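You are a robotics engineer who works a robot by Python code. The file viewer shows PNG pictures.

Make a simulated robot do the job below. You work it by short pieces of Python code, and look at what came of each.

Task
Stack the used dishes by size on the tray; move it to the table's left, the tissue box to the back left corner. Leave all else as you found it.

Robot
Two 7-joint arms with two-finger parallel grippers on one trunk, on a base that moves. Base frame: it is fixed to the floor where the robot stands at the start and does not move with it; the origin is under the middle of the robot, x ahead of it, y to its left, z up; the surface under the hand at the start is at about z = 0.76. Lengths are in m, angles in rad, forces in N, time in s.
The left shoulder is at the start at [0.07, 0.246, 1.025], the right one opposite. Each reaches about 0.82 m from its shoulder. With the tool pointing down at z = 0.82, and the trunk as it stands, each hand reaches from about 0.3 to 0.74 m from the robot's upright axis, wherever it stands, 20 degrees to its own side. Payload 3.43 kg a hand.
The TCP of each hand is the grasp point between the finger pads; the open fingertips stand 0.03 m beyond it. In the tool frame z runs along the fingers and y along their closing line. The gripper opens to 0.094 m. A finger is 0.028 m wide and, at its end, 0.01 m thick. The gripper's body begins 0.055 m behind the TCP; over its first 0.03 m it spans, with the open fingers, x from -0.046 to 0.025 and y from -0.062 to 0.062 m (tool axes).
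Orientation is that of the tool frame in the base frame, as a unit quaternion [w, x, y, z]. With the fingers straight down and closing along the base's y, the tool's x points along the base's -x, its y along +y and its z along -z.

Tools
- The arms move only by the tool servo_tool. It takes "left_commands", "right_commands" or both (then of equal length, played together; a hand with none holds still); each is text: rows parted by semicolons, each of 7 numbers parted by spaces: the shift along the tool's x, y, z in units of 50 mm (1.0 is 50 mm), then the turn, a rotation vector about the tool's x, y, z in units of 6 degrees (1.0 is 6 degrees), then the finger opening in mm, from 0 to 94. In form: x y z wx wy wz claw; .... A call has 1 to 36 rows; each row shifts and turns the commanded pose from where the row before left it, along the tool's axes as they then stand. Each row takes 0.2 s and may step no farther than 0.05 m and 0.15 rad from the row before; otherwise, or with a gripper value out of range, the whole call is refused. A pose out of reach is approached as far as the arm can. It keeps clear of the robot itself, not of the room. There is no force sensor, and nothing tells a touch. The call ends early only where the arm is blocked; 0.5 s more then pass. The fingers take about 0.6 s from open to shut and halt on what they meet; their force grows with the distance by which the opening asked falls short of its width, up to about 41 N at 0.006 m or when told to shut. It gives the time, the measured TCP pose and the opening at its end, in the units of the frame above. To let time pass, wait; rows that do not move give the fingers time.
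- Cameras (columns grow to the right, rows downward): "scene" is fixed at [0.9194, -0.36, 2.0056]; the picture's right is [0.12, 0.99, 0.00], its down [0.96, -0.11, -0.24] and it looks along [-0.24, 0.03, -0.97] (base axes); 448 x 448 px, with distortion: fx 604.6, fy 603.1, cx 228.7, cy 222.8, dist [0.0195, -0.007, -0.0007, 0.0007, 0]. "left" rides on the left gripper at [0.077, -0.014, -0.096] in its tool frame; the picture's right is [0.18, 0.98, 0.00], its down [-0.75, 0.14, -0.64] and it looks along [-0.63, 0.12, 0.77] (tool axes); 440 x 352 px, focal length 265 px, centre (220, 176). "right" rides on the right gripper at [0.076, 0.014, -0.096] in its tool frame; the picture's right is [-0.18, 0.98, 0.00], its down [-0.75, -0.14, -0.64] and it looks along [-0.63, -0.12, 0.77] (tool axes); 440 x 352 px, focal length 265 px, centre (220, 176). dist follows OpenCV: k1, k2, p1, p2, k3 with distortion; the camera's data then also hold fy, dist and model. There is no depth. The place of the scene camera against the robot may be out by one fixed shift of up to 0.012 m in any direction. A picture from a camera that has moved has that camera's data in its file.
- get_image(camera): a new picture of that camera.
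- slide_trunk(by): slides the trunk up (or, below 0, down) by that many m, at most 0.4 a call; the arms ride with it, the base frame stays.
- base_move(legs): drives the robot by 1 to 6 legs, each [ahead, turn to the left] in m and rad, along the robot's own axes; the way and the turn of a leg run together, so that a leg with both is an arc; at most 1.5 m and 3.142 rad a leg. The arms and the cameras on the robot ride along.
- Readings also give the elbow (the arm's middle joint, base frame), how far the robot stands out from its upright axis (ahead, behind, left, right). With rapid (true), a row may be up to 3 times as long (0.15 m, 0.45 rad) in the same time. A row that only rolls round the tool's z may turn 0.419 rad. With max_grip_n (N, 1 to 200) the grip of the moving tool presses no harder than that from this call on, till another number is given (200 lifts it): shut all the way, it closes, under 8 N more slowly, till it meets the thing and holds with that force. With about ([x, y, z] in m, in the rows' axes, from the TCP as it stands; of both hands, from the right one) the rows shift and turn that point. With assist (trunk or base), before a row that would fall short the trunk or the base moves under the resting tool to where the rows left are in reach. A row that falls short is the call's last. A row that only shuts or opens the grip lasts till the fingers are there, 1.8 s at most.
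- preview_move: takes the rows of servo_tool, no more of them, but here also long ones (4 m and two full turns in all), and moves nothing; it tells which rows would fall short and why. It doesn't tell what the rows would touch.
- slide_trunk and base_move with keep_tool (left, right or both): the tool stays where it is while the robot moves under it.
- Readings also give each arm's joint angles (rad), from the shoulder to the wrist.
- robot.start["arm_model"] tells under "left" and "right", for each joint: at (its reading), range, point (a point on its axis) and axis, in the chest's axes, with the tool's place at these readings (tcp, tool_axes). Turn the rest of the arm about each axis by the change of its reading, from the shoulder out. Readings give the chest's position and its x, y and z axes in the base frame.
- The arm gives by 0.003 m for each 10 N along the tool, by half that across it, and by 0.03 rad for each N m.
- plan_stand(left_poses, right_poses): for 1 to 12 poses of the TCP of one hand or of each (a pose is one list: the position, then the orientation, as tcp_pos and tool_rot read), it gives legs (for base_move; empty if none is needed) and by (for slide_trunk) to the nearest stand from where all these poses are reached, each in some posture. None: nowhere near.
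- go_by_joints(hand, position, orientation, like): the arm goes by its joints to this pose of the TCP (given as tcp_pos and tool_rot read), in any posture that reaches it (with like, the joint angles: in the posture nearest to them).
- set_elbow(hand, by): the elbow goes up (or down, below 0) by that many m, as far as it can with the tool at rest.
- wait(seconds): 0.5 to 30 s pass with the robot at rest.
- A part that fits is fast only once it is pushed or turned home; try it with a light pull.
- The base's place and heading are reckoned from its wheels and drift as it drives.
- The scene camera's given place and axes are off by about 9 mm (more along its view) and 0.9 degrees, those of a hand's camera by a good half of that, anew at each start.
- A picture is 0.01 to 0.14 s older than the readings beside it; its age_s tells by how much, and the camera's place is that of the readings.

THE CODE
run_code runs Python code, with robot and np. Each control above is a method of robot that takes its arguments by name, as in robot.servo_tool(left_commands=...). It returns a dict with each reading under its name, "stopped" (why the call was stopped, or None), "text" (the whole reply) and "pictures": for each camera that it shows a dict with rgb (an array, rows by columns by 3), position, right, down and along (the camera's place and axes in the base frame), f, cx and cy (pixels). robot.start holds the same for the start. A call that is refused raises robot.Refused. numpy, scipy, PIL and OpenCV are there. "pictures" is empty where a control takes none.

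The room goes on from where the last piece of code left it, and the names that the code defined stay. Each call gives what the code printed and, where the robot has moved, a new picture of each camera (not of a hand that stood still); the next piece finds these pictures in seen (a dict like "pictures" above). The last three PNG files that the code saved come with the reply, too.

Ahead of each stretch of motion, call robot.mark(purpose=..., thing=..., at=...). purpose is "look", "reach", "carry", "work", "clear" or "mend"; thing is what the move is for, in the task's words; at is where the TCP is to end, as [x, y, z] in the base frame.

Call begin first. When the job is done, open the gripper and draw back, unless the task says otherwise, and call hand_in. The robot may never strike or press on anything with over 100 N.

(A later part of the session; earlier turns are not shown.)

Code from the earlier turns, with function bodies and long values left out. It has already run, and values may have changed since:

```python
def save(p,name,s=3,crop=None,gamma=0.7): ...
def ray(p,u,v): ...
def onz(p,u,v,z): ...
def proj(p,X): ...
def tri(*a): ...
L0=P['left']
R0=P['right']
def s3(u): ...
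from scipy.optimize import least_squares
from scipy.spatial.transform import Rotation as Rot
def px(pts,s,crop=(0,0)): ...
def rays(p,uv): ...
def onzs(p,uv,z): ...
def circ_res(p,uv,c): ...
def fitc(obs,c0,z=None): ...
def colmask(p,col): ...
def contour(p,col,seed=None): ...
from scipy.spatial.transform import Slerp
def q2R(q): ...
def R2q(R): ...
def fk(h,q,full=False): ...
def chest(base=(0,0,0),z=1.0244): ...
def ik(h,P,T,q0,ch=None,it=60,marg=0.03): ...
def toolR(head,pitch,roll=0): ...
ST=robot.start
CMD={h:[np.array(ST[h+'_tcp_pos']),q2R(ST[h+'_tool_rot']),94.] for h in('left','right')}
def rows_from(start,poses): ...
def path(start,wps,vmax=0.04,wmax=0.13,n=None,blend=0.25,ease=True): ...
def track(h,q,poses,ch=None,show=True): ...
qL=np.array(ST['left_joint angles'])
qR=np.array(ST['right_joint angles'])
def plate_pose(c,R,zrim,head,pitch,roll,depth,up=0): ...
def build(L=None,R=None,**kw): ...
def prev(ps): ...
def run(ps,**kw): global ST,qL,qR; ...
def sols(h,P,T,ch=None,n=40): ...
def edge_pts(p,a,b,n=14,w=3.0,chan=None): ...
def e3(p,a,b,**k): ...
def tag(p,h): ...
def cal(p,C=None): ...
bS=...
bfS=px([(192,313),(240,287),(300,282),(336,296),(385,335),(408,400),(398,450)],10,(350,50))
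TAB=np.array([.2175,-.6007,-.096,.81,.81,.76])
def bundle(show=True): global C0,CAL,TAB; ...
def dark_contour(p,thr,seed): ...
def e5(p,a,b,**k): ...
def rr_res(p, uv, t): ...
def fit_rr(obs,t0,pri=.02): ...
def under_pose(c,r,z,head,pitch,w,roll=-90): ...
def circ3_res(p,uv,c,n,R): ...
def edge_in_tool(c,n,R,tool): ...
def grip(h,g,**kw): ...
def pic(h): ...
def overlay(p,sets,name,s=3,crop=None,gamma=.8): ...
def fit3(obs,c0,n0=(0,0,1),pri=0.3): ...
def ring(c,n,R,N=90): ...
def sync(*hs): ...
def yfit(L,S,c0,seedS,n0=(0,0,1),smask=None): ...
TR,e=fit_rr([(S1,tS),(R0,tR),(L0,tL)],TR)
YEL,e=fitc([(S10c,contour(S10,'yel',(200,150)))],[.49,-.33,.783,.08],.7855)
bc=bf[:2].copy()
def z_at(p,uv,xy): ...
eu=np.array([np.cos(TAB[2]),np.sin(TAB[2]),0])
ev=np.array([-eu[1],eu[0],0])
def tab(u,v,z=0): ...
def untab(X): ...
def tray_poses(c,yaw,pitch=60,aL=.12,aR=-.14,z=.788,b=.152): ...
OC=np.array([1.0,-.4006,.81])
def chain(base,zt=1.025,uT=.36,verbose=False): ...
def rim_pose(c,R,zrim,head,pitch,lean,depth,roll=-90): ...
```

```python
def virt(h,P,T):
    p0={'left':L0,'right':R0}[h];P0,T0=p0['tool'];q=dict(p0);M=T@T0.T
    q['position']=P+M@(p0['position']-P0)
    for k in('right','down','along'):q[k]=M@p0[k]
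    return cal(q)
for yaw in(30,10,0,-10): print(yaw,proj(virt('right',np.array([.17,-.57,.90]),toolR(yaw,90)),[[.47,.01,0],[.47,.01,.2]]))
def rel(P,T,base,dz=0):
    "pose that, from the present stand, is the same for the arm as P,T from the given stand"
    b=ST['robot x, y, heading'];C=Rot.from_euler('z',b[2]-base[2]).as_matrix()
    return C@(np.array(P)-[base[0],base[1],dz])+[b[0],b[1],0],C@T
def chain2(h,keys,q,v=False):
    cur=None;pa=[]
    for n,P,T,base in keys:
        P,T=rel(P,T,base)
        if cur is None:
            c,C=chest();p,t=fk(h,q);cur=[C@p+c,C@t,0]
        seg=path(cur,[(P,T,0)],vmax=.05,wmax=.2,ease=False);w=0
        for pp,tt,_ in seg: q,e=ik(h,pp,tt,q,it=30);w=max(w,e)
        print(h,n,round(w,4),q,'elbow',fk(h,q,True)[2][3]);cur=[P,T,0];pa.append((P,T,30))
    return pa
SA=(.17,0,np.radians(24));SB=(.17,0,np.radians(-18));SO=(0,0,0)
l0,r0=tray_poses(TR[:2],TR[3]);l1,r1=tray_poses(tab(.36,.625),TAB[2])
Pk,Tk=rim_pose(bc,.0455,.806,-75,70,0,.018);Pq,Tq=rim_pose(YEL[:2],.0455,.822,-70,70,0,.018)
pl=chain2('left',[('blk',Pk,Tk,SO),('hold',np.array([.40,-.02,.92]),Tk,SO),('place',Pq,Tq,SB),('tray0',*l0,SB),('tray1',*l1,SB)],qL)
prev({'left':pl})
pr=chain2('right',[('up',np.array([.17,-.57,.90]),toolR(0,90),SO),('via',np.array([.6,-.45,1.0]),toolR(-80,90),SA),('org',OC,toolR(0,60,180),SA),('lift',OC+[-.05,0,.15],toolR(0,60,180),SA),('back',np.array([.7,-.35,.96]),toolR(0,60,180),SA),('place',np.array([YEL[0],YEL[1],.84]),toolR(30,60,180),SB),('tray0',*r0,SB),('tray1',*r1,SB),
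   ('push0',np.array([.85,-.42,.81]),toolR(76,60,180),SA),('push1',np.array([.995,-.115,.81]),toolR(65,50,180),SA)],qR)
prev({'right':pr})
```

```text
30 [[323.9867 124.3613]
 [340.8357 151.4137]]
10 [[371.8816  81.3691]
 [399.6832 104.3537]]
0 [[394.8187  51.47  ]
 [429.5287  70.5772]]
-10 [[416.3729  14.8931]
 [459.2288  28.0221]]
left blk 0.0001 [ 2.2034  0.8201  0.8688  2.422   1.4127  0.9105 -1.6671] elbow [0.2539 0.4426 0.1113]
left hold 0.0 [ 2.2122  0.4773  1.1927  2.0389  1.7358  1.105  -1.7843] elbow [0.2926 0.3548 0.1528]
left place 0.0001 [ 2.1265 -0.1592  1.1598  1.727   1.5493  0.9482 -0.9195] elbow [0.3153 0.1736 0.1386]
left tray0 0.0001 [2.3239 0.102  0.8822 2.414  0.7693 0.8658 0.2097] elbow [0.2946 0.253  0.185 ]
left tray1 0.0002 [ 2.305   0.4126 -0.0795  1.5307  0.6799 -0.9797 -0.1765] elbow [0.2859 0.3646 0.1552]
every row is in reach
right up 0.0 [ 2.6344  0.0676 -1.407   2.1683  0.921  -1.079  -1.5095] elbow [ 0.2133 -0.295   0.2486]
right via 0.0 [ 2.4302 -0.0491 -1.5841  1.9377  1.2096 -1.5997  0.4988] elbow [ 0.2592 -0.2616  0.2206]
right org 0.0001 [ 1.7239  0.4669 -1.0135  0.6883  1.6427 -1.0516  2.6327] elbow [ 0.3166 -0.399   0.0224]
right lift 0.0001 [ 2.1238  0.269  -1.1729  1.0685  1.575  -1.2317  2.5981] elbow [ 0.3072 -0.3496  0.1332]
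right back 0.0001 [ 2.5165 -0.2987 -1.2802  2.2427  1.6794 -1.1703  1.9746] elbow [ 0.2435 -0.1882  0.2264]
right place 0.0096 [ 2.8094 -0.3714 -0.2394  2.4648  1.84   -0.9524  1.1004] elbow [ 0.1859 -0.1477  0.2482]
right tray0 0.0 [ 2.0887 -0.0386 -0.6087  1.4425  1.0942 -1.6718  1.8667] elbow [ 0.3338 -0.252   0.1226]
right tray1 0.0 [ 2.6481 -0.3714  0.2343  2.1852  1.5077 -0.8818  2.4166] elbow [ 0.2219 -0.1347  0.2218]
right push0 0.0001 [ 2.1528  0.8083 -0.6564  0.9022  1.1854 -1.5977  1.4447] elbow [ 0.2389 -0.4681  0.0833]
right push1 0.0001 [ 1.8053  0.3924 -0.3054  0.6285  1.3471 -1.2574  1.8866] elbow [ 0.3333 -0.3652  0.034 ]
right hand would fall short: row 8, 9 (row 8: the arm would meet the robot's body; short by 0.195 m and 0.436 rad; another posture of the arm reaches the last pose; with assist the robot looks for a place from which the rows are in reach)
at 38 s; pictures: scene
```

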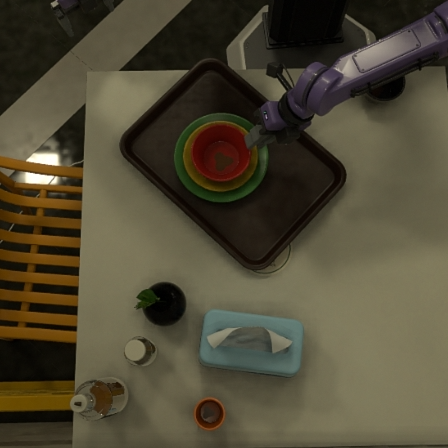

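```python
def fam(h,P,T,base,n=30):
    P,T=rel(P,T,base);S=sols(h,P,T,n=n);S=[q for q in S if q[0]>0.8]
    S.sort(key=lambda q:(np.sign(q[5]),fk(h,q,True)[2][3][2]));last=None
    for q in S:
        if last is None or abs(q-last).max()>.2: print('   ',q,fk(h,q,True)[2][3]);last=q
for n,P,T,b in[('org',OC,toolR(0,60,180),SA),('place',np.array([YEL[0],YEL[1],.84]),toolR(60,60,180),SB),('tray0',*r0,SB),('tray1',*r1,SB),
    ('tray0 other roll',r0[0],r0[1]@np.diag([-1,-1,1]),SB),('tray1 other roll',r1[0],r1[1]@np.diag([-1,-1,1]),SB)]:
    print(n);fam('right',P,T,b)
```

```text
org
    [ 1.0878  1.0638  2.3724  0.688  -1.6055 -1.2946 -2.848 ] [ 0.2204 -0.4892 -0.0546]
    [ 1.7746  1.0856  0.8955  0.6888 -0.8231 -0.9556 -2.972 ] [ 0.226  -0.4915  0.0135]
    [ 1.7404  0.4763 -0.9759  0.6884  1.5885 -1.0339  2.6317] [ 0.3152 -0.4008  0.0254]
    [ 1.9812  0.8343 -0.0107  0.6893  0.0928 -0.7939  2.972 ] [ 0.2598 -0.4609  0.0505]
    [ 1.1451  0.4944 -2.2296  0.687  -0.8344  1.5396 -1.0094] [ 0.2994 -0.4042 -0.0838]
    [ 1.0441  1.037   2.5001  0.6869  0.7166  1.3286 -0.4559] [ 0.2225 -0.4864 -0.061 ]
    [ 1.4858  0.3979 -1.5115  0.688  -1.5447  1.2909 -1.1309] [ 0.3242 -0.3857 -0.0232]
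    [ 1.7418  0.4784 -0.9716  0.6863 -2.113   1.0327 -1.0619] [ 0.3148 -0.4013  0.0255]
    [ 1.8899  1.0208  0.5724  0.6869  2.1042  0.8848 -0.3798] [ 0.2344 -0.4846  0.0282]
    [ 1.979   0.831  -0.0173  0.686   2.8323  0.796  -0.588 ] [ 0.2604 -0.4604  0.0503]
place
    [ 0.807   1.4529  2.2883  2.2936 -0.9842 -1.3605  2.9146] [ 0.1241 -0.5311 -0.0247]
    [ 1.2096  1.477   1.8733  2.2935 -0.9715 -1.3084  2.886 ] [ 0.1248 -0.5318 -0.0111]
    [ 2.826   1.1081  0.1328  2.2935 -0.7124 -0.8452  2.5186] [ 0.139  -0.5035  0.1172]
    [ 2.6687 -0.371  -0.3502  2.2935  1.6466 -1.2495  0.9284] [ 0.2192 -0.1507  0.2309]
    [ 2.148   1.4572  0.9111  2.2931  1.5363  1.2087 -0.9794] [ 0.1268 -0.5312  0.0155]
    [ 2.7288  1.2782  0.2768  2.293   1.7653  1.0025 -0.9983] [ 0.1326 -0.5211  0.0723]
    [ 2.8528  0.9685  0.0679  2.2929  2.1975  0.736  -1.166 ] [ 0.1454 -0.4836  0.1505]
    [ 2.8601  0.6457 -0.0359  2.2927  2.8257  0.583  -1.6044] [ 0.1624 -0.4213  0.2134]
tray0
    [ 0.8307  1.0455  2.3893  1.4423 -0.3543 -2.734  -2.6453] [ 0.2048 -0.4865 -0.0936]
    [ 1.1907  1.1497  1.8717  1.4425 -0.4429 -2.3609 -2.9673] [ 0.2072 -0.4988 -0.0452]
    [ 1.6138 -0.3714 -1.3101  1.4415  2.0514 -2.2493  1.8684] [ 0.3502 -0.1679  0.0046]
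    [ 1.9171  1.085   0.8865  1.4425 -0.3438 -1.9558  2.9583] [ 0.2225 -0.4915  0.0353]
    [ 2.1615  0.9203  0.4663  1.4425 -0.1964 -1.7621  2.7448] [ 0.2391 -0.4685  0.0817]
    [ 2.2432  0.2984 -0.2484  1.4427  0.5433 -1.5295  2.1214] [ 0.3026 -0.3383  0.1487]
    [ 0.9084  1.0817  2.2686  1.4428  0.592   2.6114 -1.7591] [ 0.2048 -0.4911 -0.0808]
    [ 1.4323  1.1629  1.5511  1.4418  1.1309  2.2202 -1.5234] [ 0.2106 -0.5002 -0.02  ]
    [ 1.6273 -0.3682 -1.2922  1.4418 -2.7077  2.2312 -2.8733] [ 0.3503 -0.1686  0.0079]
    [ 1.87    1.1007  0.9557  1.4416  1.4758  1.985  -1.4632] [ 0.2209 -0.4933  0.0288]
    [ 1.8949 -0.2393 -0.9193  1.4417 -2.8323  1.8987 -2.5674] [ 0.3475 -0.2005  0.0745]
    [ 2.1711  0.9067  0.4441  1.4415  1.8775  1.7511 -1.4912] [ 0.2405 -0.4663  0.0845]
    [ 2.2444  0.7704  0.2425  1.442   2.0996  1.651  -1.5509] [ 0.2541 -0.4427  0.1103]
    [ 2.2745  0.6207  0.0694  1.4415  2.3273  1.5765 -1.6429] [ 0.2695 -0.4129  0.1307]
tray1
    [ 1.388   0.8725  1.528   2.1852 -1.1729 -1.2103 -1.7908] [ 0.2751 -0.4489 -0.0391]
    [ 2.3908  0.3035  0.5101  2.1853  0.0224 -0.4064 -2.972 ] [ 0.2802 -0.3189  0.1876]
    [ 2.4554  0.1818  0.4429  2.1853  0.4314 -0.4237  2.972 ] [ 0.2725 -0.286   0.2052]
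    [ 2.6481 -0.3714  0.2342  2.1854  1.5077 -0.8815  2.4163] [ 0.2219 -0.1347  0.2218]
    [ 2.5414 -0.0225  0.3522  2.1854  0.968  -0.5503  2.601 ] [ 0.2562 -0.2295  0.2231]
    [1.874  0.7719 1.0377 2.1848 1.6686 0.853  0.719 ] [ 0.2894 -0.4298  0.053 ]
    [2.0479 0.6785 0.8615 2.1847 1.8786 0.6993 0.672 ] [ 0.2915 -0.4104  0.093 ]
    [2.2895 0.4525 0.6148 2.1845 2.4609 0.4655 0.3533] [ 0.2874 -0.3574  0.1583]
    [2.3503 0.368  0.5522 2.1845 2.7353 0.4217 0.1467] [ 0.2837 -0.3358  0.176 ]
    [ 2.6475 -0.3714  0.2335  2.1846 -2.0978  0.8823 -1.1889] [ 0.222  -0.1347  0.2218]
tray0 other roll
    [ 1.7074 -0.3428 -1.1839  1.4424  1.8789 -2.1278 -1.3176] [ 0.3507 -0.1748  0.0275]
    [ 2.1818  0.8932  0.4202  1.4422 -0.1712 -1.7389 -0.4264] [ 0.2418 -0.4642  0.0875]
    [0.9575 1.0985 2.1964 1.442  0.669  2.5545 1.4255] [ 0.2052 -0.4931 -0.0738]
    [1.272  1.1573 1.7632 1.4418 1.0043 2.3104 1.5776] [ 0.2083 -0.4996 -0.0365]
    [1.5102 1.1606 1.4482 1.4417 1.1893 2.1791 1.6338] [ 0.2119 -0.4999 -0.0121]
    [ 1.6147 -0.3714 -1.3091  1.4415 -2.7055  2.248   0.2541] [ 0.3502 -0.1679  0.0049]
    [ 1.8947 -0.2394 -0.9195  1.4416 -2.8323  1.899   0.5741] [ 0.3475 -0.2005  0.0745]
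    [2.2594 0.7176 0.1779 1.4417 2.1811 1.6208 1.5613] [ 0.2595 -0.4326  0.1184]
    [ 2.2338  0.2674 -0.2782  1.4414  2.8323  1.5347  1.1954] [ 0.3058 -0.3306  0.1482]
tray1 other roll
    [ 1.3263  0.8728  1.5902  2.1849 -1.1833 -1.2534  1.3671] [ 0.2727 -0.4489 -0.0498]
    [ 2.0329  0.6886  0.876   2.1849 -0.9168 -0.713   1.0472] [ 0.2914 -0.4126  0.0893]
    [ 2.3027  0.4358  0.6008  2.185  -0.3984 -0.454   0.546 ] [ 0.2867 -0.3532  0.1621]
    [ 2.6468 -0.3669  0.2355  2.185   1.5021 -0.8771 -0.7245] [ 0.2224 -0.1359  0.2221]
    [ 0.9396  0.8155  1.9811  2.1848  1.0034  1.5447 -2.5843] [ 0.2532 -0.4383 -0.1191]
    [ 1.6238  0.847   1.2907  2.1849  1.4603  1.0455 -2.4243] [ 0.2831 -0.4442  0.0033]
    [ 2.3037  0.4339  0.6002  2.1843  2.5185  0.4538 -2.8297] [ 0.2867 -0.3527  0.1624]
    [ 2.4825  0.1223  0.414   2.1842 -2.7595  0.4515  2.6071] [ 0.2682 -0.2697  0.2118]
    [ 2.6474 -0.3713  0.2335  2.1843 -2.0981  0.8822  1.953 ] [ 0.2221 -0.1348  0.2217]
at 38 s; pictures: none, as the robot has not moved
```

```python
sync()
Pk,Tk=rim_pose(bc,.0455,.806,-75,70,0,.018);pre=Pk-Tk[:,2]*.04;print(Pk,pre)
ps=build(L=[(np.array([.45,-.16,.885]),toolR(-80,62,-90),20),(pre+[.01,-.03,.03],Tk,22),(pre,Tk,22,.6)],R=[(np.array([.18,-.57,.92]),toolR(8,90),94)])
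track('left',qL,ps['left']);r=prev(ps)
if 'every row' in r['text']:
    robot.mark(purpose='reach',thing='black cup',at=Pk.tolist())
    r=run(ps);L14=pic('left');S14=pic('scene');R14=pic('right')
    overlay(L14,[proj(cal(L14),ring([bc[0],bc[1],.805],[0,0,1],.0472,200))],'l.png',gamma=.5);save(R14,'r.png',3,gamma=.45)
```

```text
[0.3486 0.0863 0.8173] [0.3451 0.0995 0.8549]
left err 0.0000 q [ 2.2359  0.9556  0.9625  2.4455  1.4776  1.0779 -1.8209] elbow [0.2275 0.4687 1.1266]
every row is in reach
left at [0.3439 0.0976 0.8526] err [-0.0012 -0.0019 -0.0023] rot err [-0.004   0.0019 -0.0055] open 0.0214 q [ 2.218  0.955  0.97   2.447  1.468  1.075 -1.817]
right at [ 0.1778 -0.5733  0.9206] err [-0.0022 -0.0033  0.0006] rot err [-0.0021  0.0019  0.0046] open 0.0942 q [ 2.667  0.031 -1.391  2.136  0.878 -1.133 -1.555]
t 40.4 stopped None chest [-0.0003, -0.001, 1.0251]
at 40 s; pictures: scene, right, left, l.png, r.png
```

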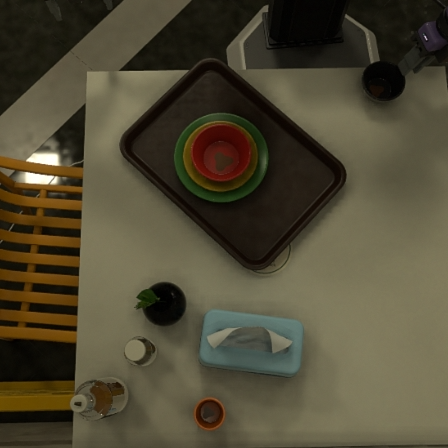

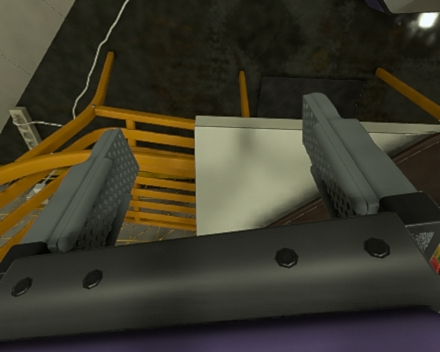

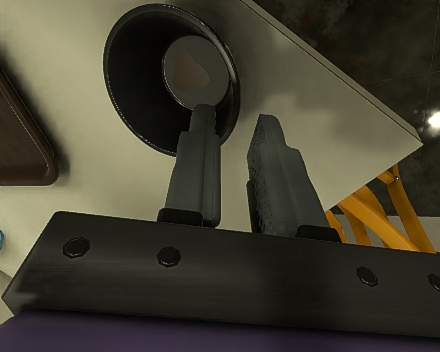

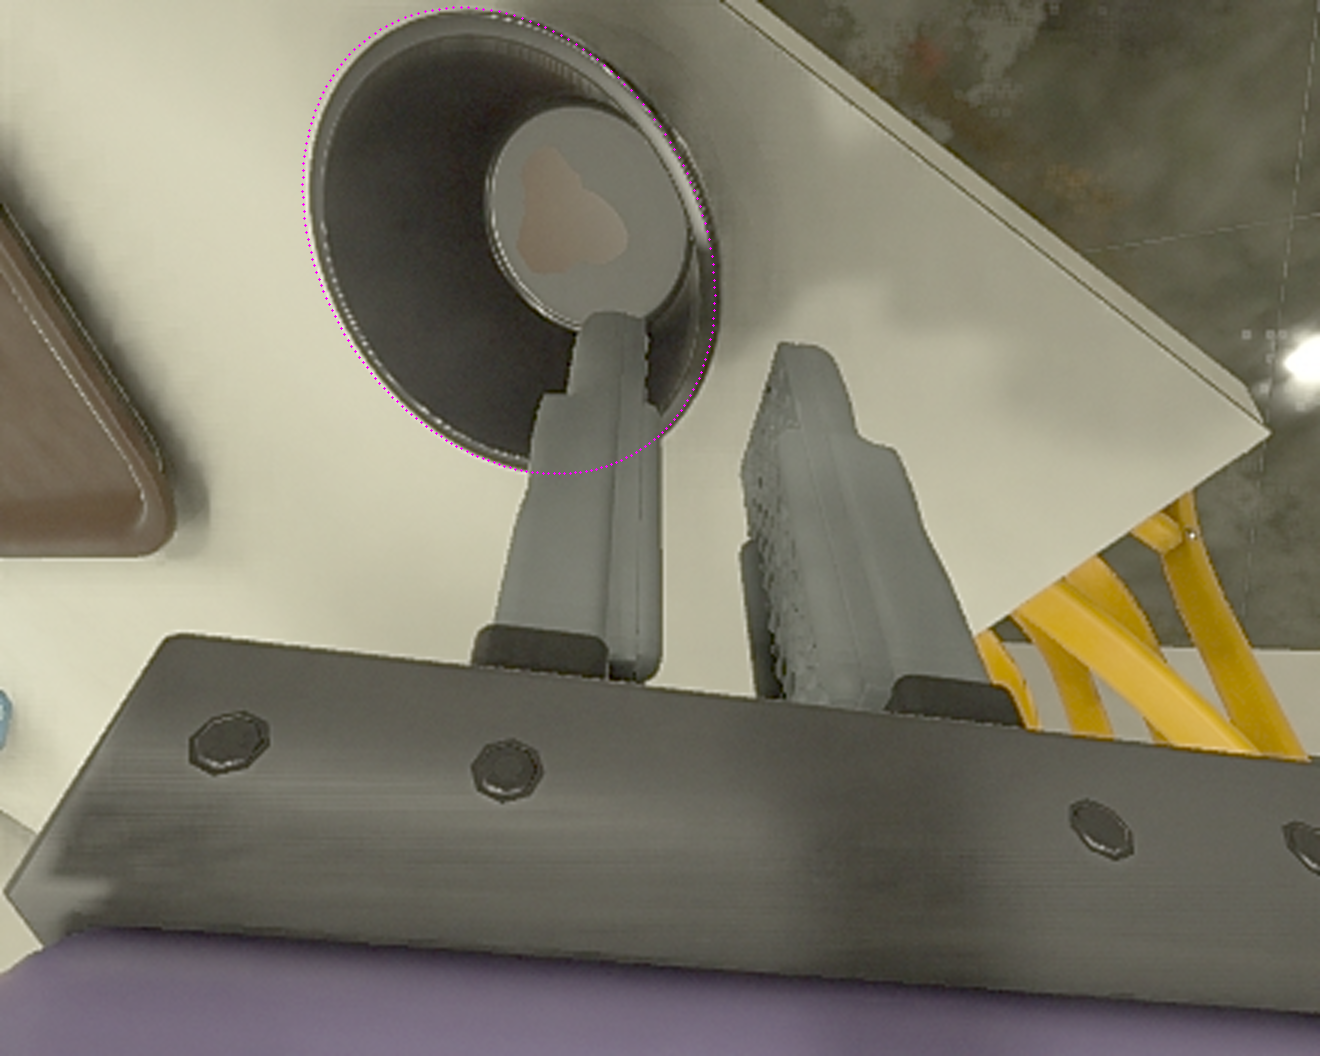

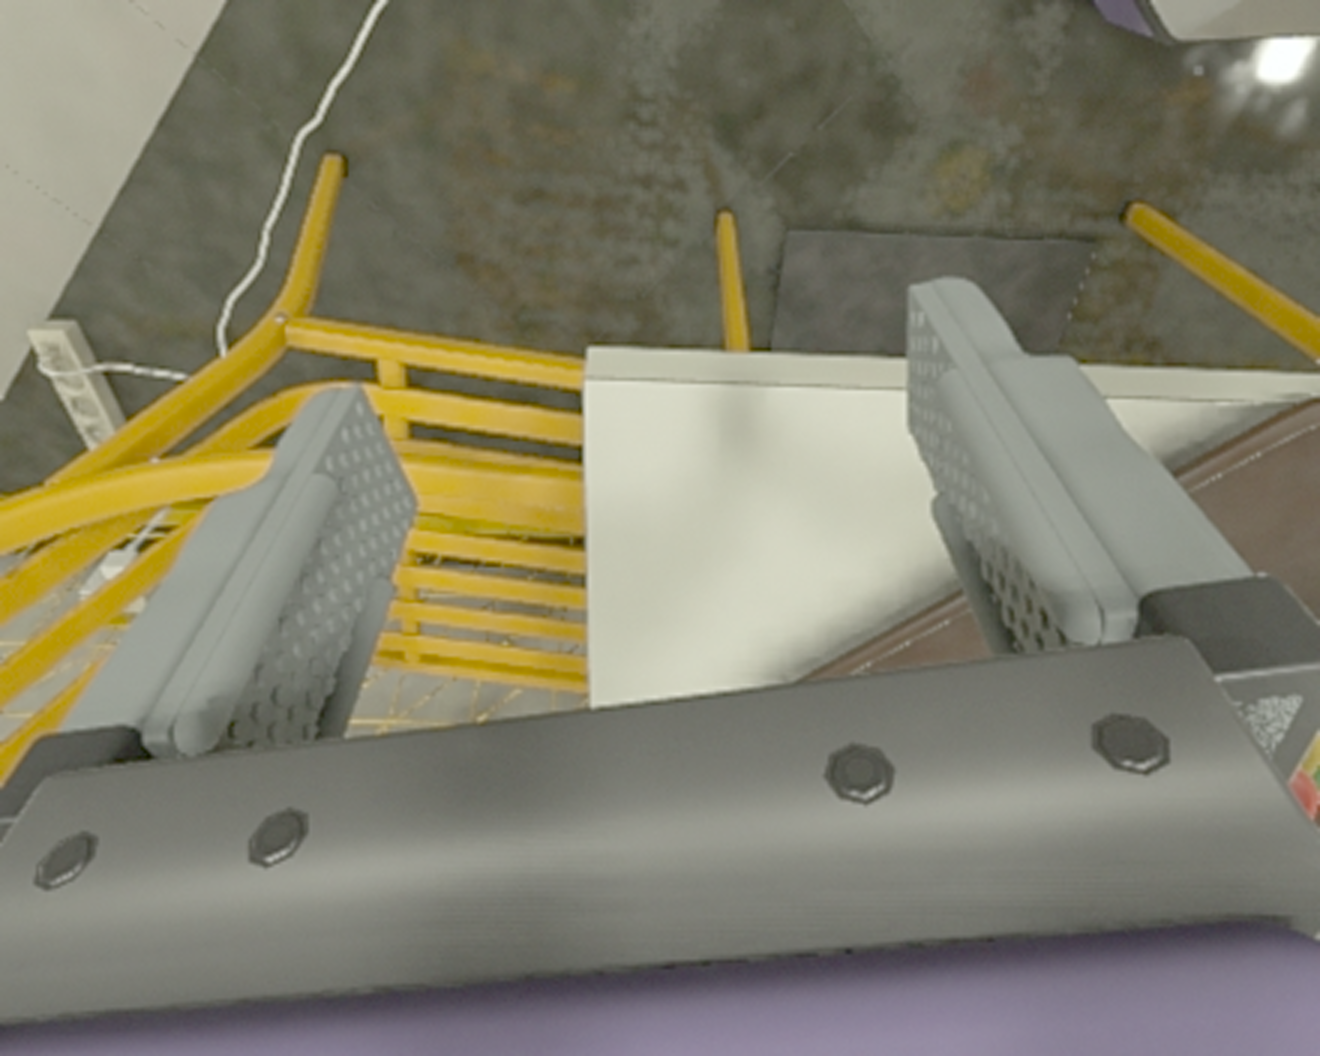

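```python
R14c=cal(R14)
for n,(u,v,z) in dict(leg=(1130,215,0),legn=(1133,203,0.0),footL=(1095,243,.012),footR=(788,231,.012),base=(1172,41,.2),base2=(1319,37,.2),baselow=(1100,20,.06)).items(): print(n,onz(R14c,s3(u),s3(v),z))
bL=px([(310,190),(330,90),(390,28),(470,8),(560,35),(640,95),(700,190),(719,290),(700,385),(670,430),(520,467),(440,435),(365,365),(320,270)],3)
bfL=px([(490,205),(510,140),(580,106),(505,270),(545,312),(575,326),(660,305),(685,265)],3)
BK,e=fitc([(cal(S14),bS),(cal(L14),bL)],[.36,.04,.805,.047]);print('rim',BK,e)
print('floor',fitc([(cal(S14),bfS),(cal(L14),bfL)],[.36,.04,.765,.028]))
```

```text
leg [0.4654 0.01   0.    ]
legn [0.4507 0.0088 0.    ]
footL [ 0.4946 -0.0295  0.012 ]
footR [ 0.4633 -0.4191  0.012 ]
base [ 0.243  -0.1177  0.2   ]
base2 [0.2452 0.0111 0.2   ]
baselow [ 0.2449 -0.1209  0.06  ]
rim [0.3616 0.0391 0.8042 0.0474] 0.4797137760000904
floor (array([0.3608, 0.0401, 0.7643, 0.0266]), np.float64(0.41594155531858334))
at 40 s; pictures: none, as the robot has not moved
```

```python
sync()
Pk,Tk=rim_pose(BK[:2],.045,.8045,-75,68,0,.0155)
robot.mark(purpose='reach',thing='black cup',at=Pk.tolist())
r=run(build(L=[(Pk,Tk,19,.35)]))
grip('left',0,max_grip_n=25)
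Ph=np.array([.385,.0,.92])
robot.mark(purpose='carry',thing='black cup',at=Ph.tolist())
sync('left')
r=run(build(L=[(Pk+[.003,-.004,.05],Tk,0,.5),(Ph,Tk,0,.7)]))
L15=pic('left');S15=pic('scene');save(L15,'l.png',3,gamma=.5)
```

```text
left at [0.3504 0.0886 0.8206] err [0.0019 0.0008 0.0027] rot err [ 0.0043 -0.0009  0.0042] open 0.0195 q [ 2.129  0.904  0.929  2.424  1.36   0.962 -1.712]
t 42.0 stopped None chest [-0.0002, -0.0009, 1.0251]
left at [0.3505 0.0886 0.8203] err [0.002  0.0008 0.0024] rot err [ 0.0106 -0.0001  0.0041] open 0.0056 q [ 2.129  0.901  0.929  2.423  1.36   0.962 -1.712]
t 43.4 stopped None chest [-0.0002, -0.0009, 1.0251]
left at [0.3867 0.001  0.9189] err [ 0.0017  0.001  -0.0011] rot err [-0.0041  0.0028 -0.0029] open 0.0056 q [ 2.182  0.604  1.215  2.142  1.674  1.107 -1.775]
t 45.5 stopped None chest [-0.0001, -0.0008, 1.0251]
at 45 s; pictures: scene, left, l.png
```

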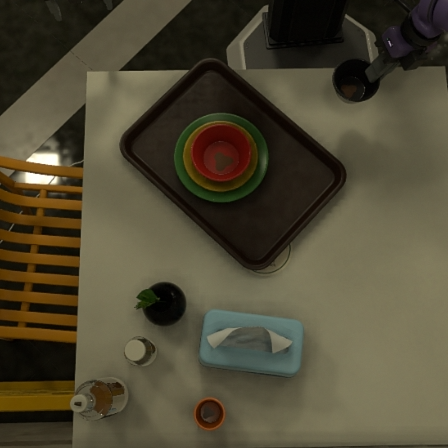

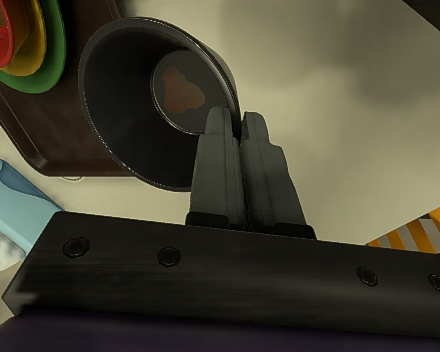

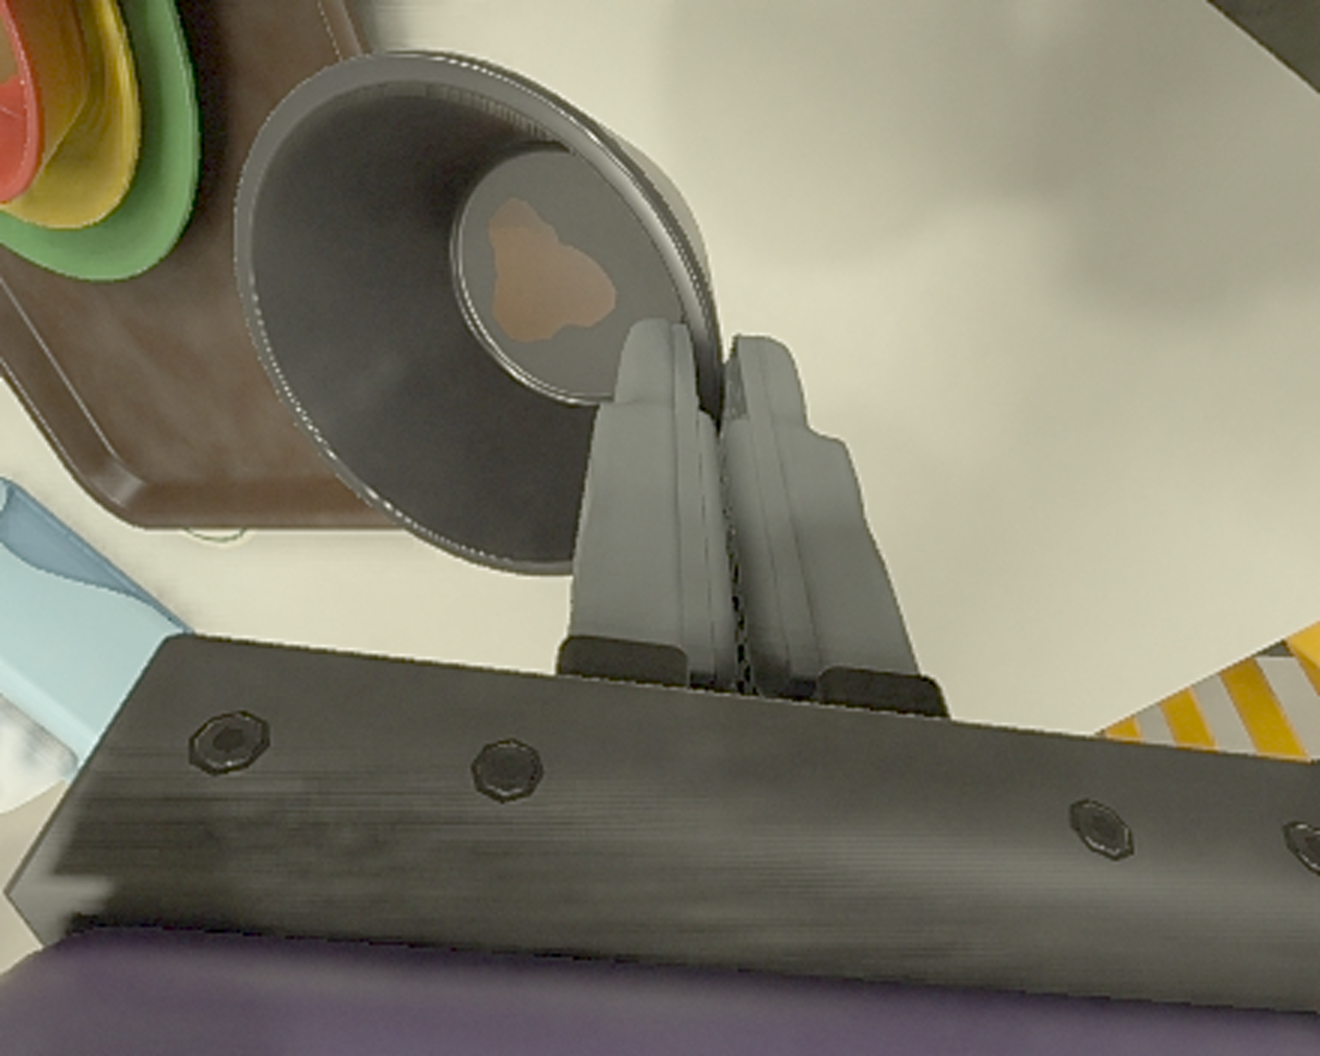

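```python
SA=(.155,0,np.radians(28));SB=(.155,0,np.radians(-18))
Pv,Tv=rel(np.array([.80,-.38,1.04]),toolR(0,60,180),SA);print(Pv)
fam('right',np.array([.80,-.38,1.04]),toolR(0,60,180),SA,n=40)
qv,e=ik('right',Pv,Tv,[2.2,1.1,.7,1.5,1.9,1.2,-.6]);print(qv,e)
for s in np.linspace(0,1,9):
    p,t,pts,_=fk('right',qR+s*(qv-qR),True);print(round(s,2),p+[0,0,1.025],t[:,2],'elbow',pts[3]+[0,0,1.025])
l0,r0=tray_poses(TR[:2],TR[3]);l1,r1=tray_poses(tab(.36,.625),TAB[2])
_=chain2('right',[('org',OC,toolR(0,60,180),SA),('lift',OC+[-.05,0,.15],toolR(0,60,180),SA),('back',np.array([.75,-.35,.98]),toolR(20,60,180),SA),('place',np.array([YEL[0],YEL[1],.84]),toolR(70,60,180),SB),('tray0',*r0,SB),('tray1',*r1,SB),
   ('push0',np.array([.85,-.42,.81]),toolR(76,60,180),SA),('push1',np.array([.995,-.115,.81]),toolR(65,50,180),SA)],qv)
```

```text
[ 0.3875 -0.6409  1.04  ]
    [ 2.9352  1.8457  1.0174  1.6987 -1.0951 -2.3917 -1.997 ] [ 0.074  -0.5317 -0.0562]
    [ 1.4117  0.2277 -2.199   1.6991 -2.7969 -2.7999 -2.9335] [ 0.3458 -0.335  -0.0263]
    [ 2.2241  1.7942  1.5731  1.6989 -1.0857 -2.1413 -2.106 ] [ 0.0419 -0.5351 -0.0212]
    [ 1.6392  0.0903 -2.0348  1.6992  2.8323 -2.3402  2.8529] [ 0.3542 -0.2988  0.0331]
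    [ 1.1578  1.9381  2.3567  1.6995 -1.0009 -1.7378 -2.2819] [ 0.0011 -0.524   0.0533]
    [ 2.4274 -0.0366 -1.409   1.6993  1.5917 -1.3583  2.3582] [ 0.2636 -0.2649  0.2165]
    [ 2.9218  0.149  -1.0271  1.6994  0.7616 -0.9278  2.5815] [ 0.1464 -0.3143  0.2725]
    [ 1.4012  0.2354 -2.2063  1.6989 -2.1475  2.8323 -2.2912] [ 0.3449 -0.337  -0.0289]
    [ 1.1898  1.9259  2.3398  1.699   1.0482  1.7584 -0.2175] [ 0.0028 -0.5251  0.0493]
    [ 1.7867  0.027  -1.9222  1.6987 -2.0588  2.1197 -1.9299] [ 0.3496 -0.2819  0.0721]
    [ 2.3145 -0.0495 -1.5002  1.6989 -2.2479  1.4781 -1.6271] [ 0.2851 -0.2615  0.1954]
    [ 2.7363  0.0546 -1.1661  1.6984 -2.6009  1.0647 -1.2808] [ 0.1939 -0.2893  0.2598]
    [ 2.8988  0.1361 -1.0438  1.6982 -2.8323  0.9426 -1.0823] [ 0.1524 -0.3109  0.2716]
[ 2.6866  1.8138  1.2042  1.6987  0.3791  2.2891 -0.5683] 3.352506182095111e-05
0.0 [ 0.179  -0.5727  0.9197] [-0.0006 -0.0007 -1.    ] elbow [ 0.2063 -0.2841  1.2794]
0.12 [ 0.2647 -0.5798  0.8276] [ 0.0908 -0.058  -0.9942] elbow [ 0.2071 -0.3438  1.2625]
0.25 [ 0.3686 -0.5495  0.7685] [ 0.2831 -0.1053 -0.9533] elbow [ 0.2016 -0.3967  1.2365]
0.38 [ 0.4739 -0.5054  0.7663] [ 0.5063 -0.1641 -0.8466] elbow [ 0.1904 -0.4417  1.2039]
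0.5 [ 0.5549 -0.4802  0.8215] [ 0.6656 -0.273  -0.6946] elbow [ 0.1737 -0.4786  1.1663]
0.62 [ 0.5876 -0.495   0.9074] [ 0.6911 -0.4266 -0.5834] elbow [ 0.1518 -0.507   1.1248]
0.75 [ 0.5619 -0.5447  0.9853] [ 0.5911 -0.5384 -0.6005] elbow [ 0.1252 -0.5266  1.08  ]
0.88 [ 0.4876 -0.6024  1.0292] [ 0.464  -0.4881 -0.7392] elbow [ 0.0944 -0.5361  1.0321]
1.0 [ 0.3875 -0.6409  1.0406] [ 0.4414 -0.2348 -0.866 ] elbow [ 0.0607 -0.5339  0.9821]
right org 0.0002 [ 1.8456  1.0887  0.6339  0.6021  2.0887  0.929  -0.446 ] elbow [ 0.2206 -0.4946  0.0178]
right lift 0.0001 [ 2.7329  1.2469  0.2769  1.0184  1.5196  1.2692 -0.2946] elbow [ 0.1357 -0.5181  0.0804]
right back 0.0001 [ 2.7067  2.0854  1.2078  1.9447  0.4324  2.3264 -0.8715] elbow [ 0.0296 -0.5119 -0.1116]
right place 0.0001 [ 2.5653  1.1605  0.414   2.1809  1.9398  1.0233 -1.2734] elbow [ 0.1616 -0.5069  0.0913]
right tray0 0.0001 [ 2.1797  0.7695  0.3241  1.3778  2.0591  1.6964 -1.5512] elbow [ 0.2619 -0.4409  0.0998]
right tray1 0.0 [2.2704 0.4292 0.6249 2.1277 2.503  0.4927 0.3018] elbow [ 0.2923 -0.3509  0.1559]
right push0 0.0002 [ 2.4702  1.2333 -0.184   0.8207  2.5143  1.5393 -2.3013] elbow [ 0.1491 -0.5212  0.053 ]
right push1 0.0001 [ 1.7508  0.7514  0.5592  0.5836  2.8323  1.1522 -1.6767] elbow [ 0.2931 -0.4323  0.0152]
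at 45 s; pictures: none, as the robot has not moved
```

```python
sync()
FL=np.diag([-1,-1,1.])
keys=[('via',np.array([.72,-.38,1.02]),toolR(-70,85),SA),('via2',np.array([.88,-.39,1.0]),toolR(-5,65,170),SA),('org',OC,toolR(0,60,180),SA),('lift',OC+[-.05,0,.15],toolR(0,60,180),SA),('back',np.array([.80,-.30,.98]),toolR(50,60,180),SA),
 ('place',np.array([YEL[0],YEL[1],.84]),toolR(80,60,180),SB),('mid',np.array([.5,-.45,.9]),toolR(-30,90),SB),('tray0',r0[0],r0[1]@FL,SB),('tray1',r1[0],r1[1]@FL,SB)]
pr=chain2('right',keys,qR);prev({'right':pr})
```

```text
right via 0.0 [ 2.3791 -0.0707 -1.4259  1.6849  1.2349 -1.6179  0.6998] elbow [ 0.2738 -0.2551  0.2076]
right via2 0.0 [ 2.2342  0.1599 -1.3426  1.3273  1.5684 -1.3643  2.4753] elbow [ 0.2955 -0.3209  0.1681]
right org 0.0001 [ 1.6865  0.5839 -1.0545  0.6022  1.6835 -1.0874  2.6699] elbow [ 0.2973 -0.4274  0.0119]
right lift 0.0002 [ 2.1087  0.3635 -1.2408  1.0196  1.6166 -1.2661  2.6078] elbow [ 0.2986 -0.3754  0.1255]
right back 0.0001 [ 2.4818  0.0775 -1.1848  1.6711  1.6283 -1.5926  1.703 ] elbow [ 0.2542 -0.296   0.2197]
right place 0.0001 [ 2.5714 -0.3712 -0.3673  2.119   1.5277 -1.4     0.8428] elbow [ 0.2409 -0.1511  0.2156]
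right mid 0.0001 [ 2.6443 -0.3684 -0.4724  1.9264  0.9567 -1.1615 -0.1498] elbow [ 0.2242 -0.1546  0.2292]
right tray0 0.0 [ 2.1818  0.2048 -0.3181  1.3784  0.7007 -1.5859 -1.0606] elbow [ 0.3167 -0.3142  0.1386]
right tray1 0.0 [ 2.5748 -0.2075  0.2812  2.1282  1.2476 -0.7285 -0.6297] elbow [ 0.2451 -0.1785  0.2224]
every row is in reach
at 45 s; pictures: scene
```

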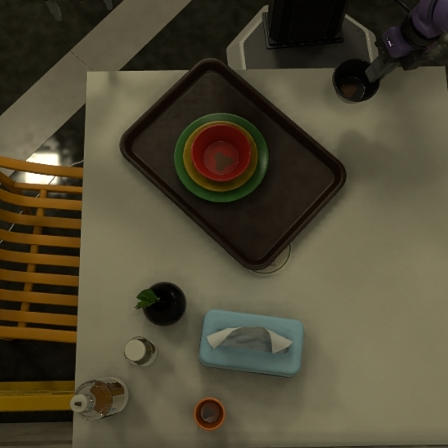

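```python
robot.mark(purpose='reach',thing='orange cup',at=OC.tolist())
r=robot.base_move(legs=[[.143,0],[.014,.49]]);print(r['text']);ST=r
qL=np.array(r['left_joint angles']);qR=np.array(r['right_joint angles']);sync()
```

```text
clock: 48.5
left_tcp_pos: [0.4926, 0.1842, 0.92]
left_tool_rot: [0.067, -0.358, 0.914, -0.18]
left_opening: 0.0056
left_joint angles: [2.182, 0.604, 1.216, 2.143, 1.674, 1.107, -1.773]
left_elbow: [0.2214, 0.4784, 1.1666]
right_tcp_pos: [0.5805, -0.4186, 0.92]
right_tool_rot: [-0.001, -0.312, 0.95, 0.0]
right_opening: 0.0942
right_joint angles: [2.669, 0.031, -1.393, 2.135, 0.876, -1.133, -1.555]
right_elbow: [0.4708, -0.1482, 1.2783]
trunk travel left (down, up): [-0.606, 0.234]
robot x, y, heading: [0.1531, 0.0037, 0.491]
stands out: [0.428, 0.272, 0.458, 0.637]
chest position: [0.1534, 0.003, 1.025]
chest axes: [[0.8822, 0.4708, -0.0001], [-0.4708, 0.8822, 0.0], [0.0, 0.0001, 1.0]]
at 48 s; pictures: scene, right, left
```

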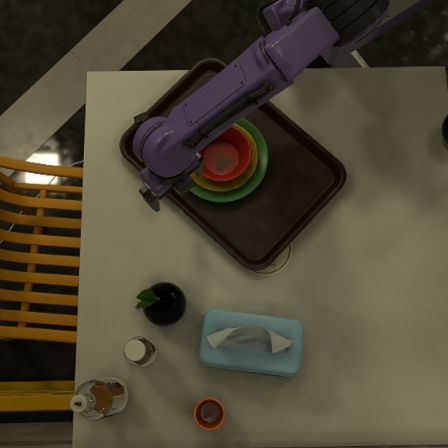

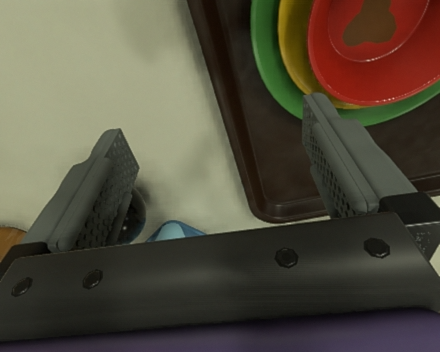

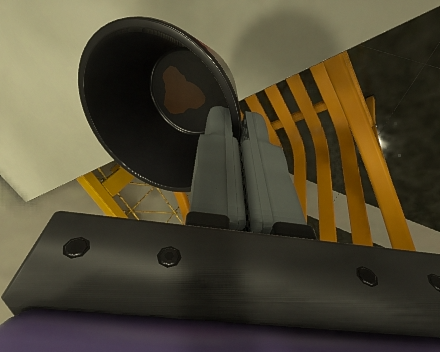

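```python
S16=tag(seen['scene'],'scene');L16=tag(seen['left'],'left');R16=tag(seen['right'],'right')
GRN,e=fitc([(cal(S14),contour(S14,'grn',(200,185)))],[.49,-.33,.783,.1],.7817);print(GRN,e)
RED,e=fitc([(cal(S14),contour(S14,'red',(205,150)))],[.49,-.33,.81,.06],.809);print(RED,e)
print(fitc([(cal(S14),contour(S14,'red',(205,150))),(cal(L15),px([(15,20),(33,80),(42,140),(30,185),(5,203)],3))],[.49,-.33,.81,.06]))
def shift(p,d,about):
    q=cal(p);C=Rot.from_euler('z',d[2]).as_matrix();a=np.array([about[0],about[1],0])
    q['position']=C@(q['position']-a)+a+[d[0],d[1],0]
    for k in('right','down','along'):q[k]=C@q[k]
    return q
def line_res(p,uv,e):
    X=onzs(p,uv,TAB[5]);d=X[:,:2]-TAB[:2]
    r={'F':d@eu[:2],'B':d@eu[:2]-TAB[3],'R':d@ev[:2],'L':d@ev[:2]-TAB[4]}[e]
    return r/np.linalg.norm(X-p['position'],axis=1)*p['f']
overlay(R16,[proj(cal(R16),ring(GRN[:3],[0,0,1],GRN[3],200)),proj(cal(R16),ring(RED[:3],[0,0,1],RED[3],200))],'r.png',gamma=.6)
overlay(L16,[proj(cal(L16),[tab(u,TAB[4],.759) for u in np.arange(0.1,.8,.005)]+[tab(TAB[3],v,.759) for v in np.arange(.3,.8,.005)])],'l.png',gamma=.6)
```

```text
[ 0.4861 -0.3238  0.7817  0.1   ] 0.32662345623722366
[ 0.486  -0.3239  0.809   0.0609] 0.20380317528382716
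(array([ 0.4857, -0.3238,  0.8082,  0.061 ]), np.float64(0.2786198099709492))
at 48 s; pictures: r.png, l.png
```

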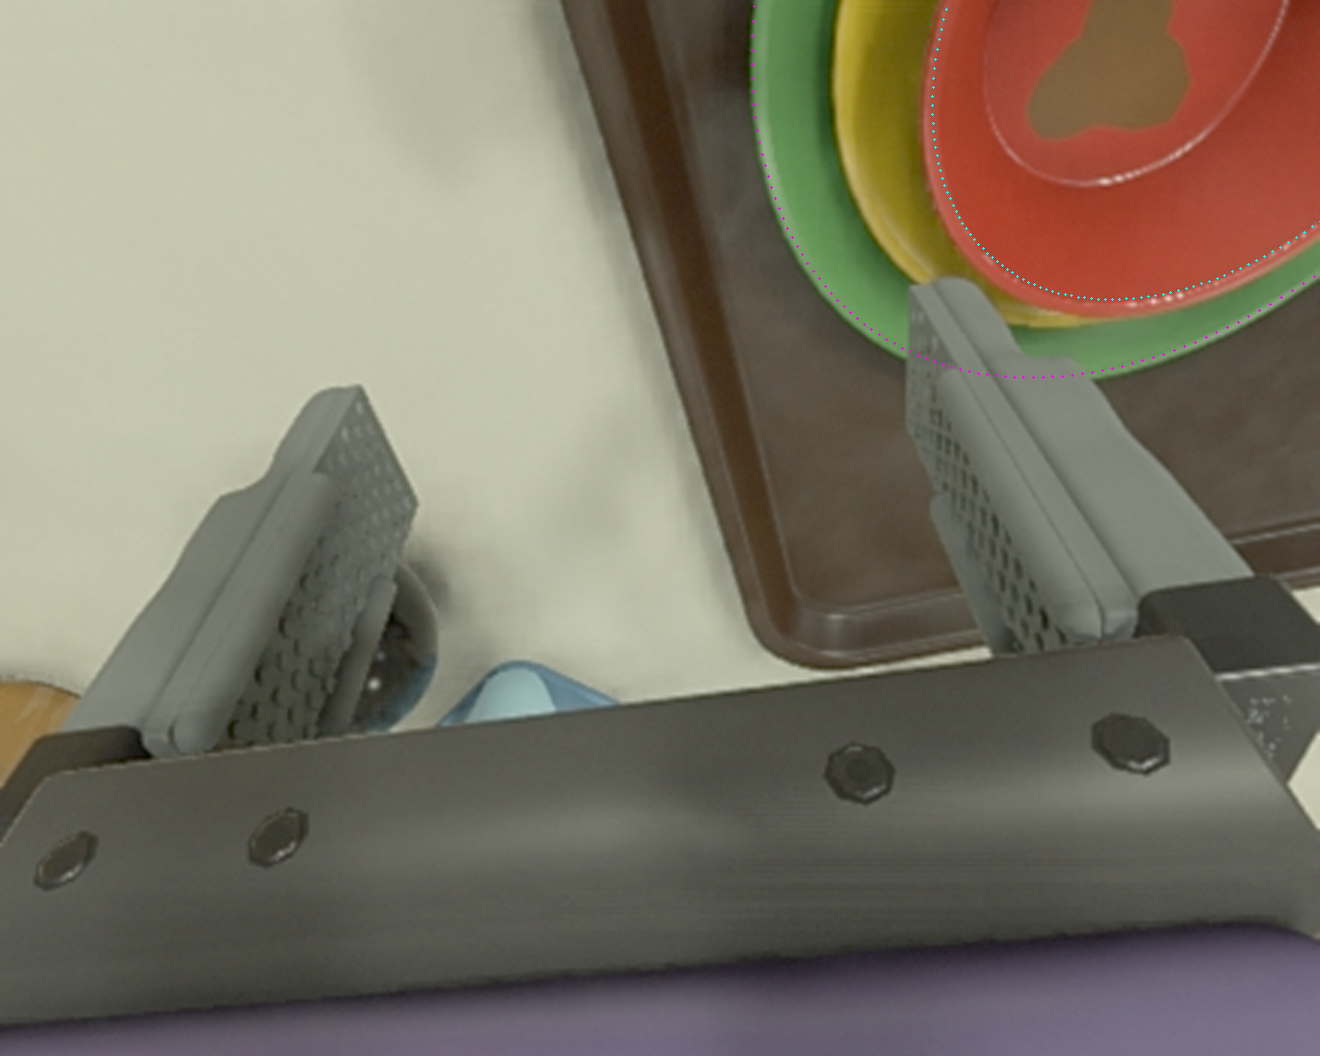

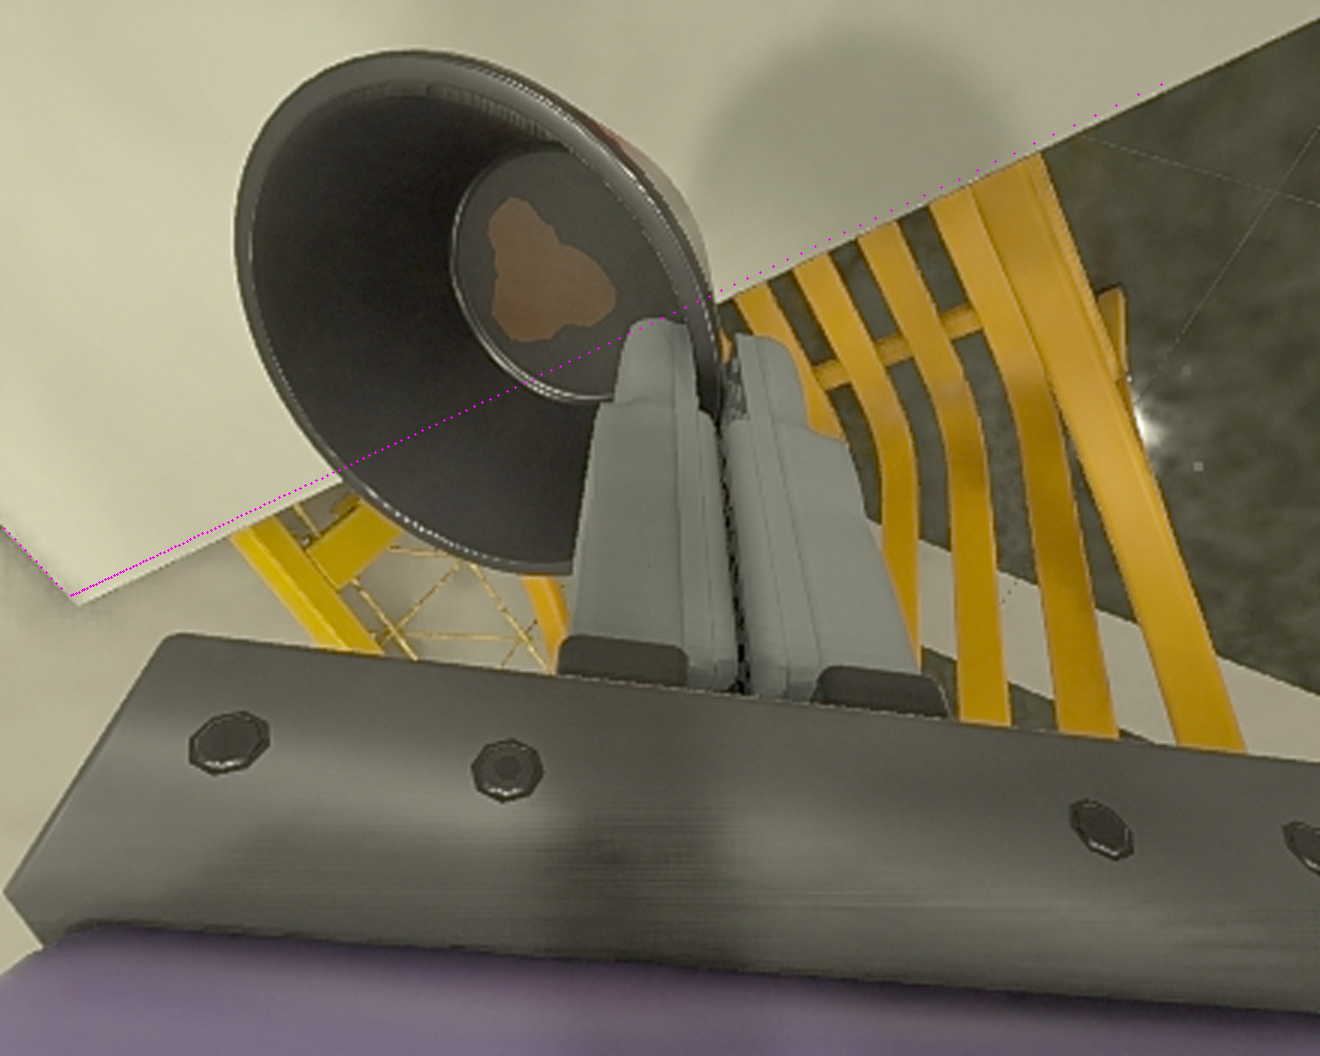

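```python
g16=contour(R16,'grn',(262,50));g16=g16[np.abs(circ_res(cal(R16),g16,GRN))<6]
lE=np.r_[e3(L16,(90,600),(335,483)),e3(L16,(730,295),(1300,27))];bE=e3(L16,(5,530),(70,597),n=5)
ab=ST['robot x, y, heading']
def f(d): return np.r_[circ_res(shift(R16,d,ab),g16,GRN)*np.sqrt(8/len(g16)),line_res(shift(L16,d,ab),lE,'L')*.5,line_res(shift(L16,d,ab),bE,'B')*.5]
r_=least_squares(f,[0,0,0],loss='soft_l1',x_scale=.01);DR=r_.x;DAB=np.array([ab[0],ab[1],0]);print(DR,np.sqrt(np.mean(r_.fun**2)))
def W(P,T=None):
    "true (start) frame -> frame of the readings"
    C=Rot.from_euler('z',-DR[2]).as_matrix();P=C@(np.array(P,float)-DAB-[DR[0],DR[1],0])+DAB
    return P if T is None else (P,C@T)
def unW(P): return Rot.from_euler('z',DR[2]).apply(np.array(P,float)-DAB)+DAB+[DR[0],DR[1],0]
def nowch(): return np.array(ST['chest position']),np.array(ST['chest axes']).T
Po,To=W([1.0,-.4006,.805],toolR(10,56,180));print(Po)
pre=Po-To[:,2]*.11
ps=build(R=[(np.array([.68,-.39,1.0]),toolR(-45,90),90),(np.array([.80,-.39,1.03]),toolR(-125,90),86),(pre+[-.045,-.005,.075],toolR(10,64,178),84),(pre,To,84,.7)],wmax=.14)
print(len(ps['right']));track('right',qR,ps['right']+[(Po,To,84)],nowch());r=prev({'right':ps['right']+[(Po,To,84)]})
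```

```text
[-0.0008  0.0011 -0.0098] 0.4442113941754261
[ 1.0048 -0.3934  0.805 ]
31
right err 0.0001 q [ 1.6622  0.6486 -0.9685  0.5322  1.754  -1.0964  2.442 ] elbow [ 0.6135 -0.2509  1.0282]
every row is in reach
at 48 s; pictures: scene
```

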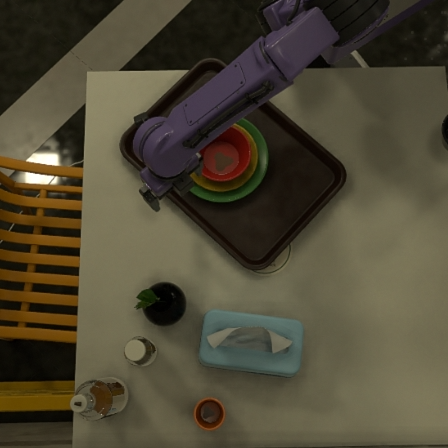

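```python
robot.mark(purpose='reach',thing='orange cup',at=Po.tolist())
r=run(ps);R17=pic('right');S17=pic('scene');save(R17,'r.png',3,gamma=.7)
```

```text
right at [ 0.9429 -0.4053  0.896 ] err [-0.0014 -0.0006 -0.0002] rot err [-0.0021  0.0043 -0.0006] open 0.0846 q [ 2.066  0.424 -1.133  1.105  1.756 -1.182  2.208]
t 55.3 stopped None chest [0.154, 0.0025, 1.0261]
at 55 s; pictures: scene, right, r.png
```

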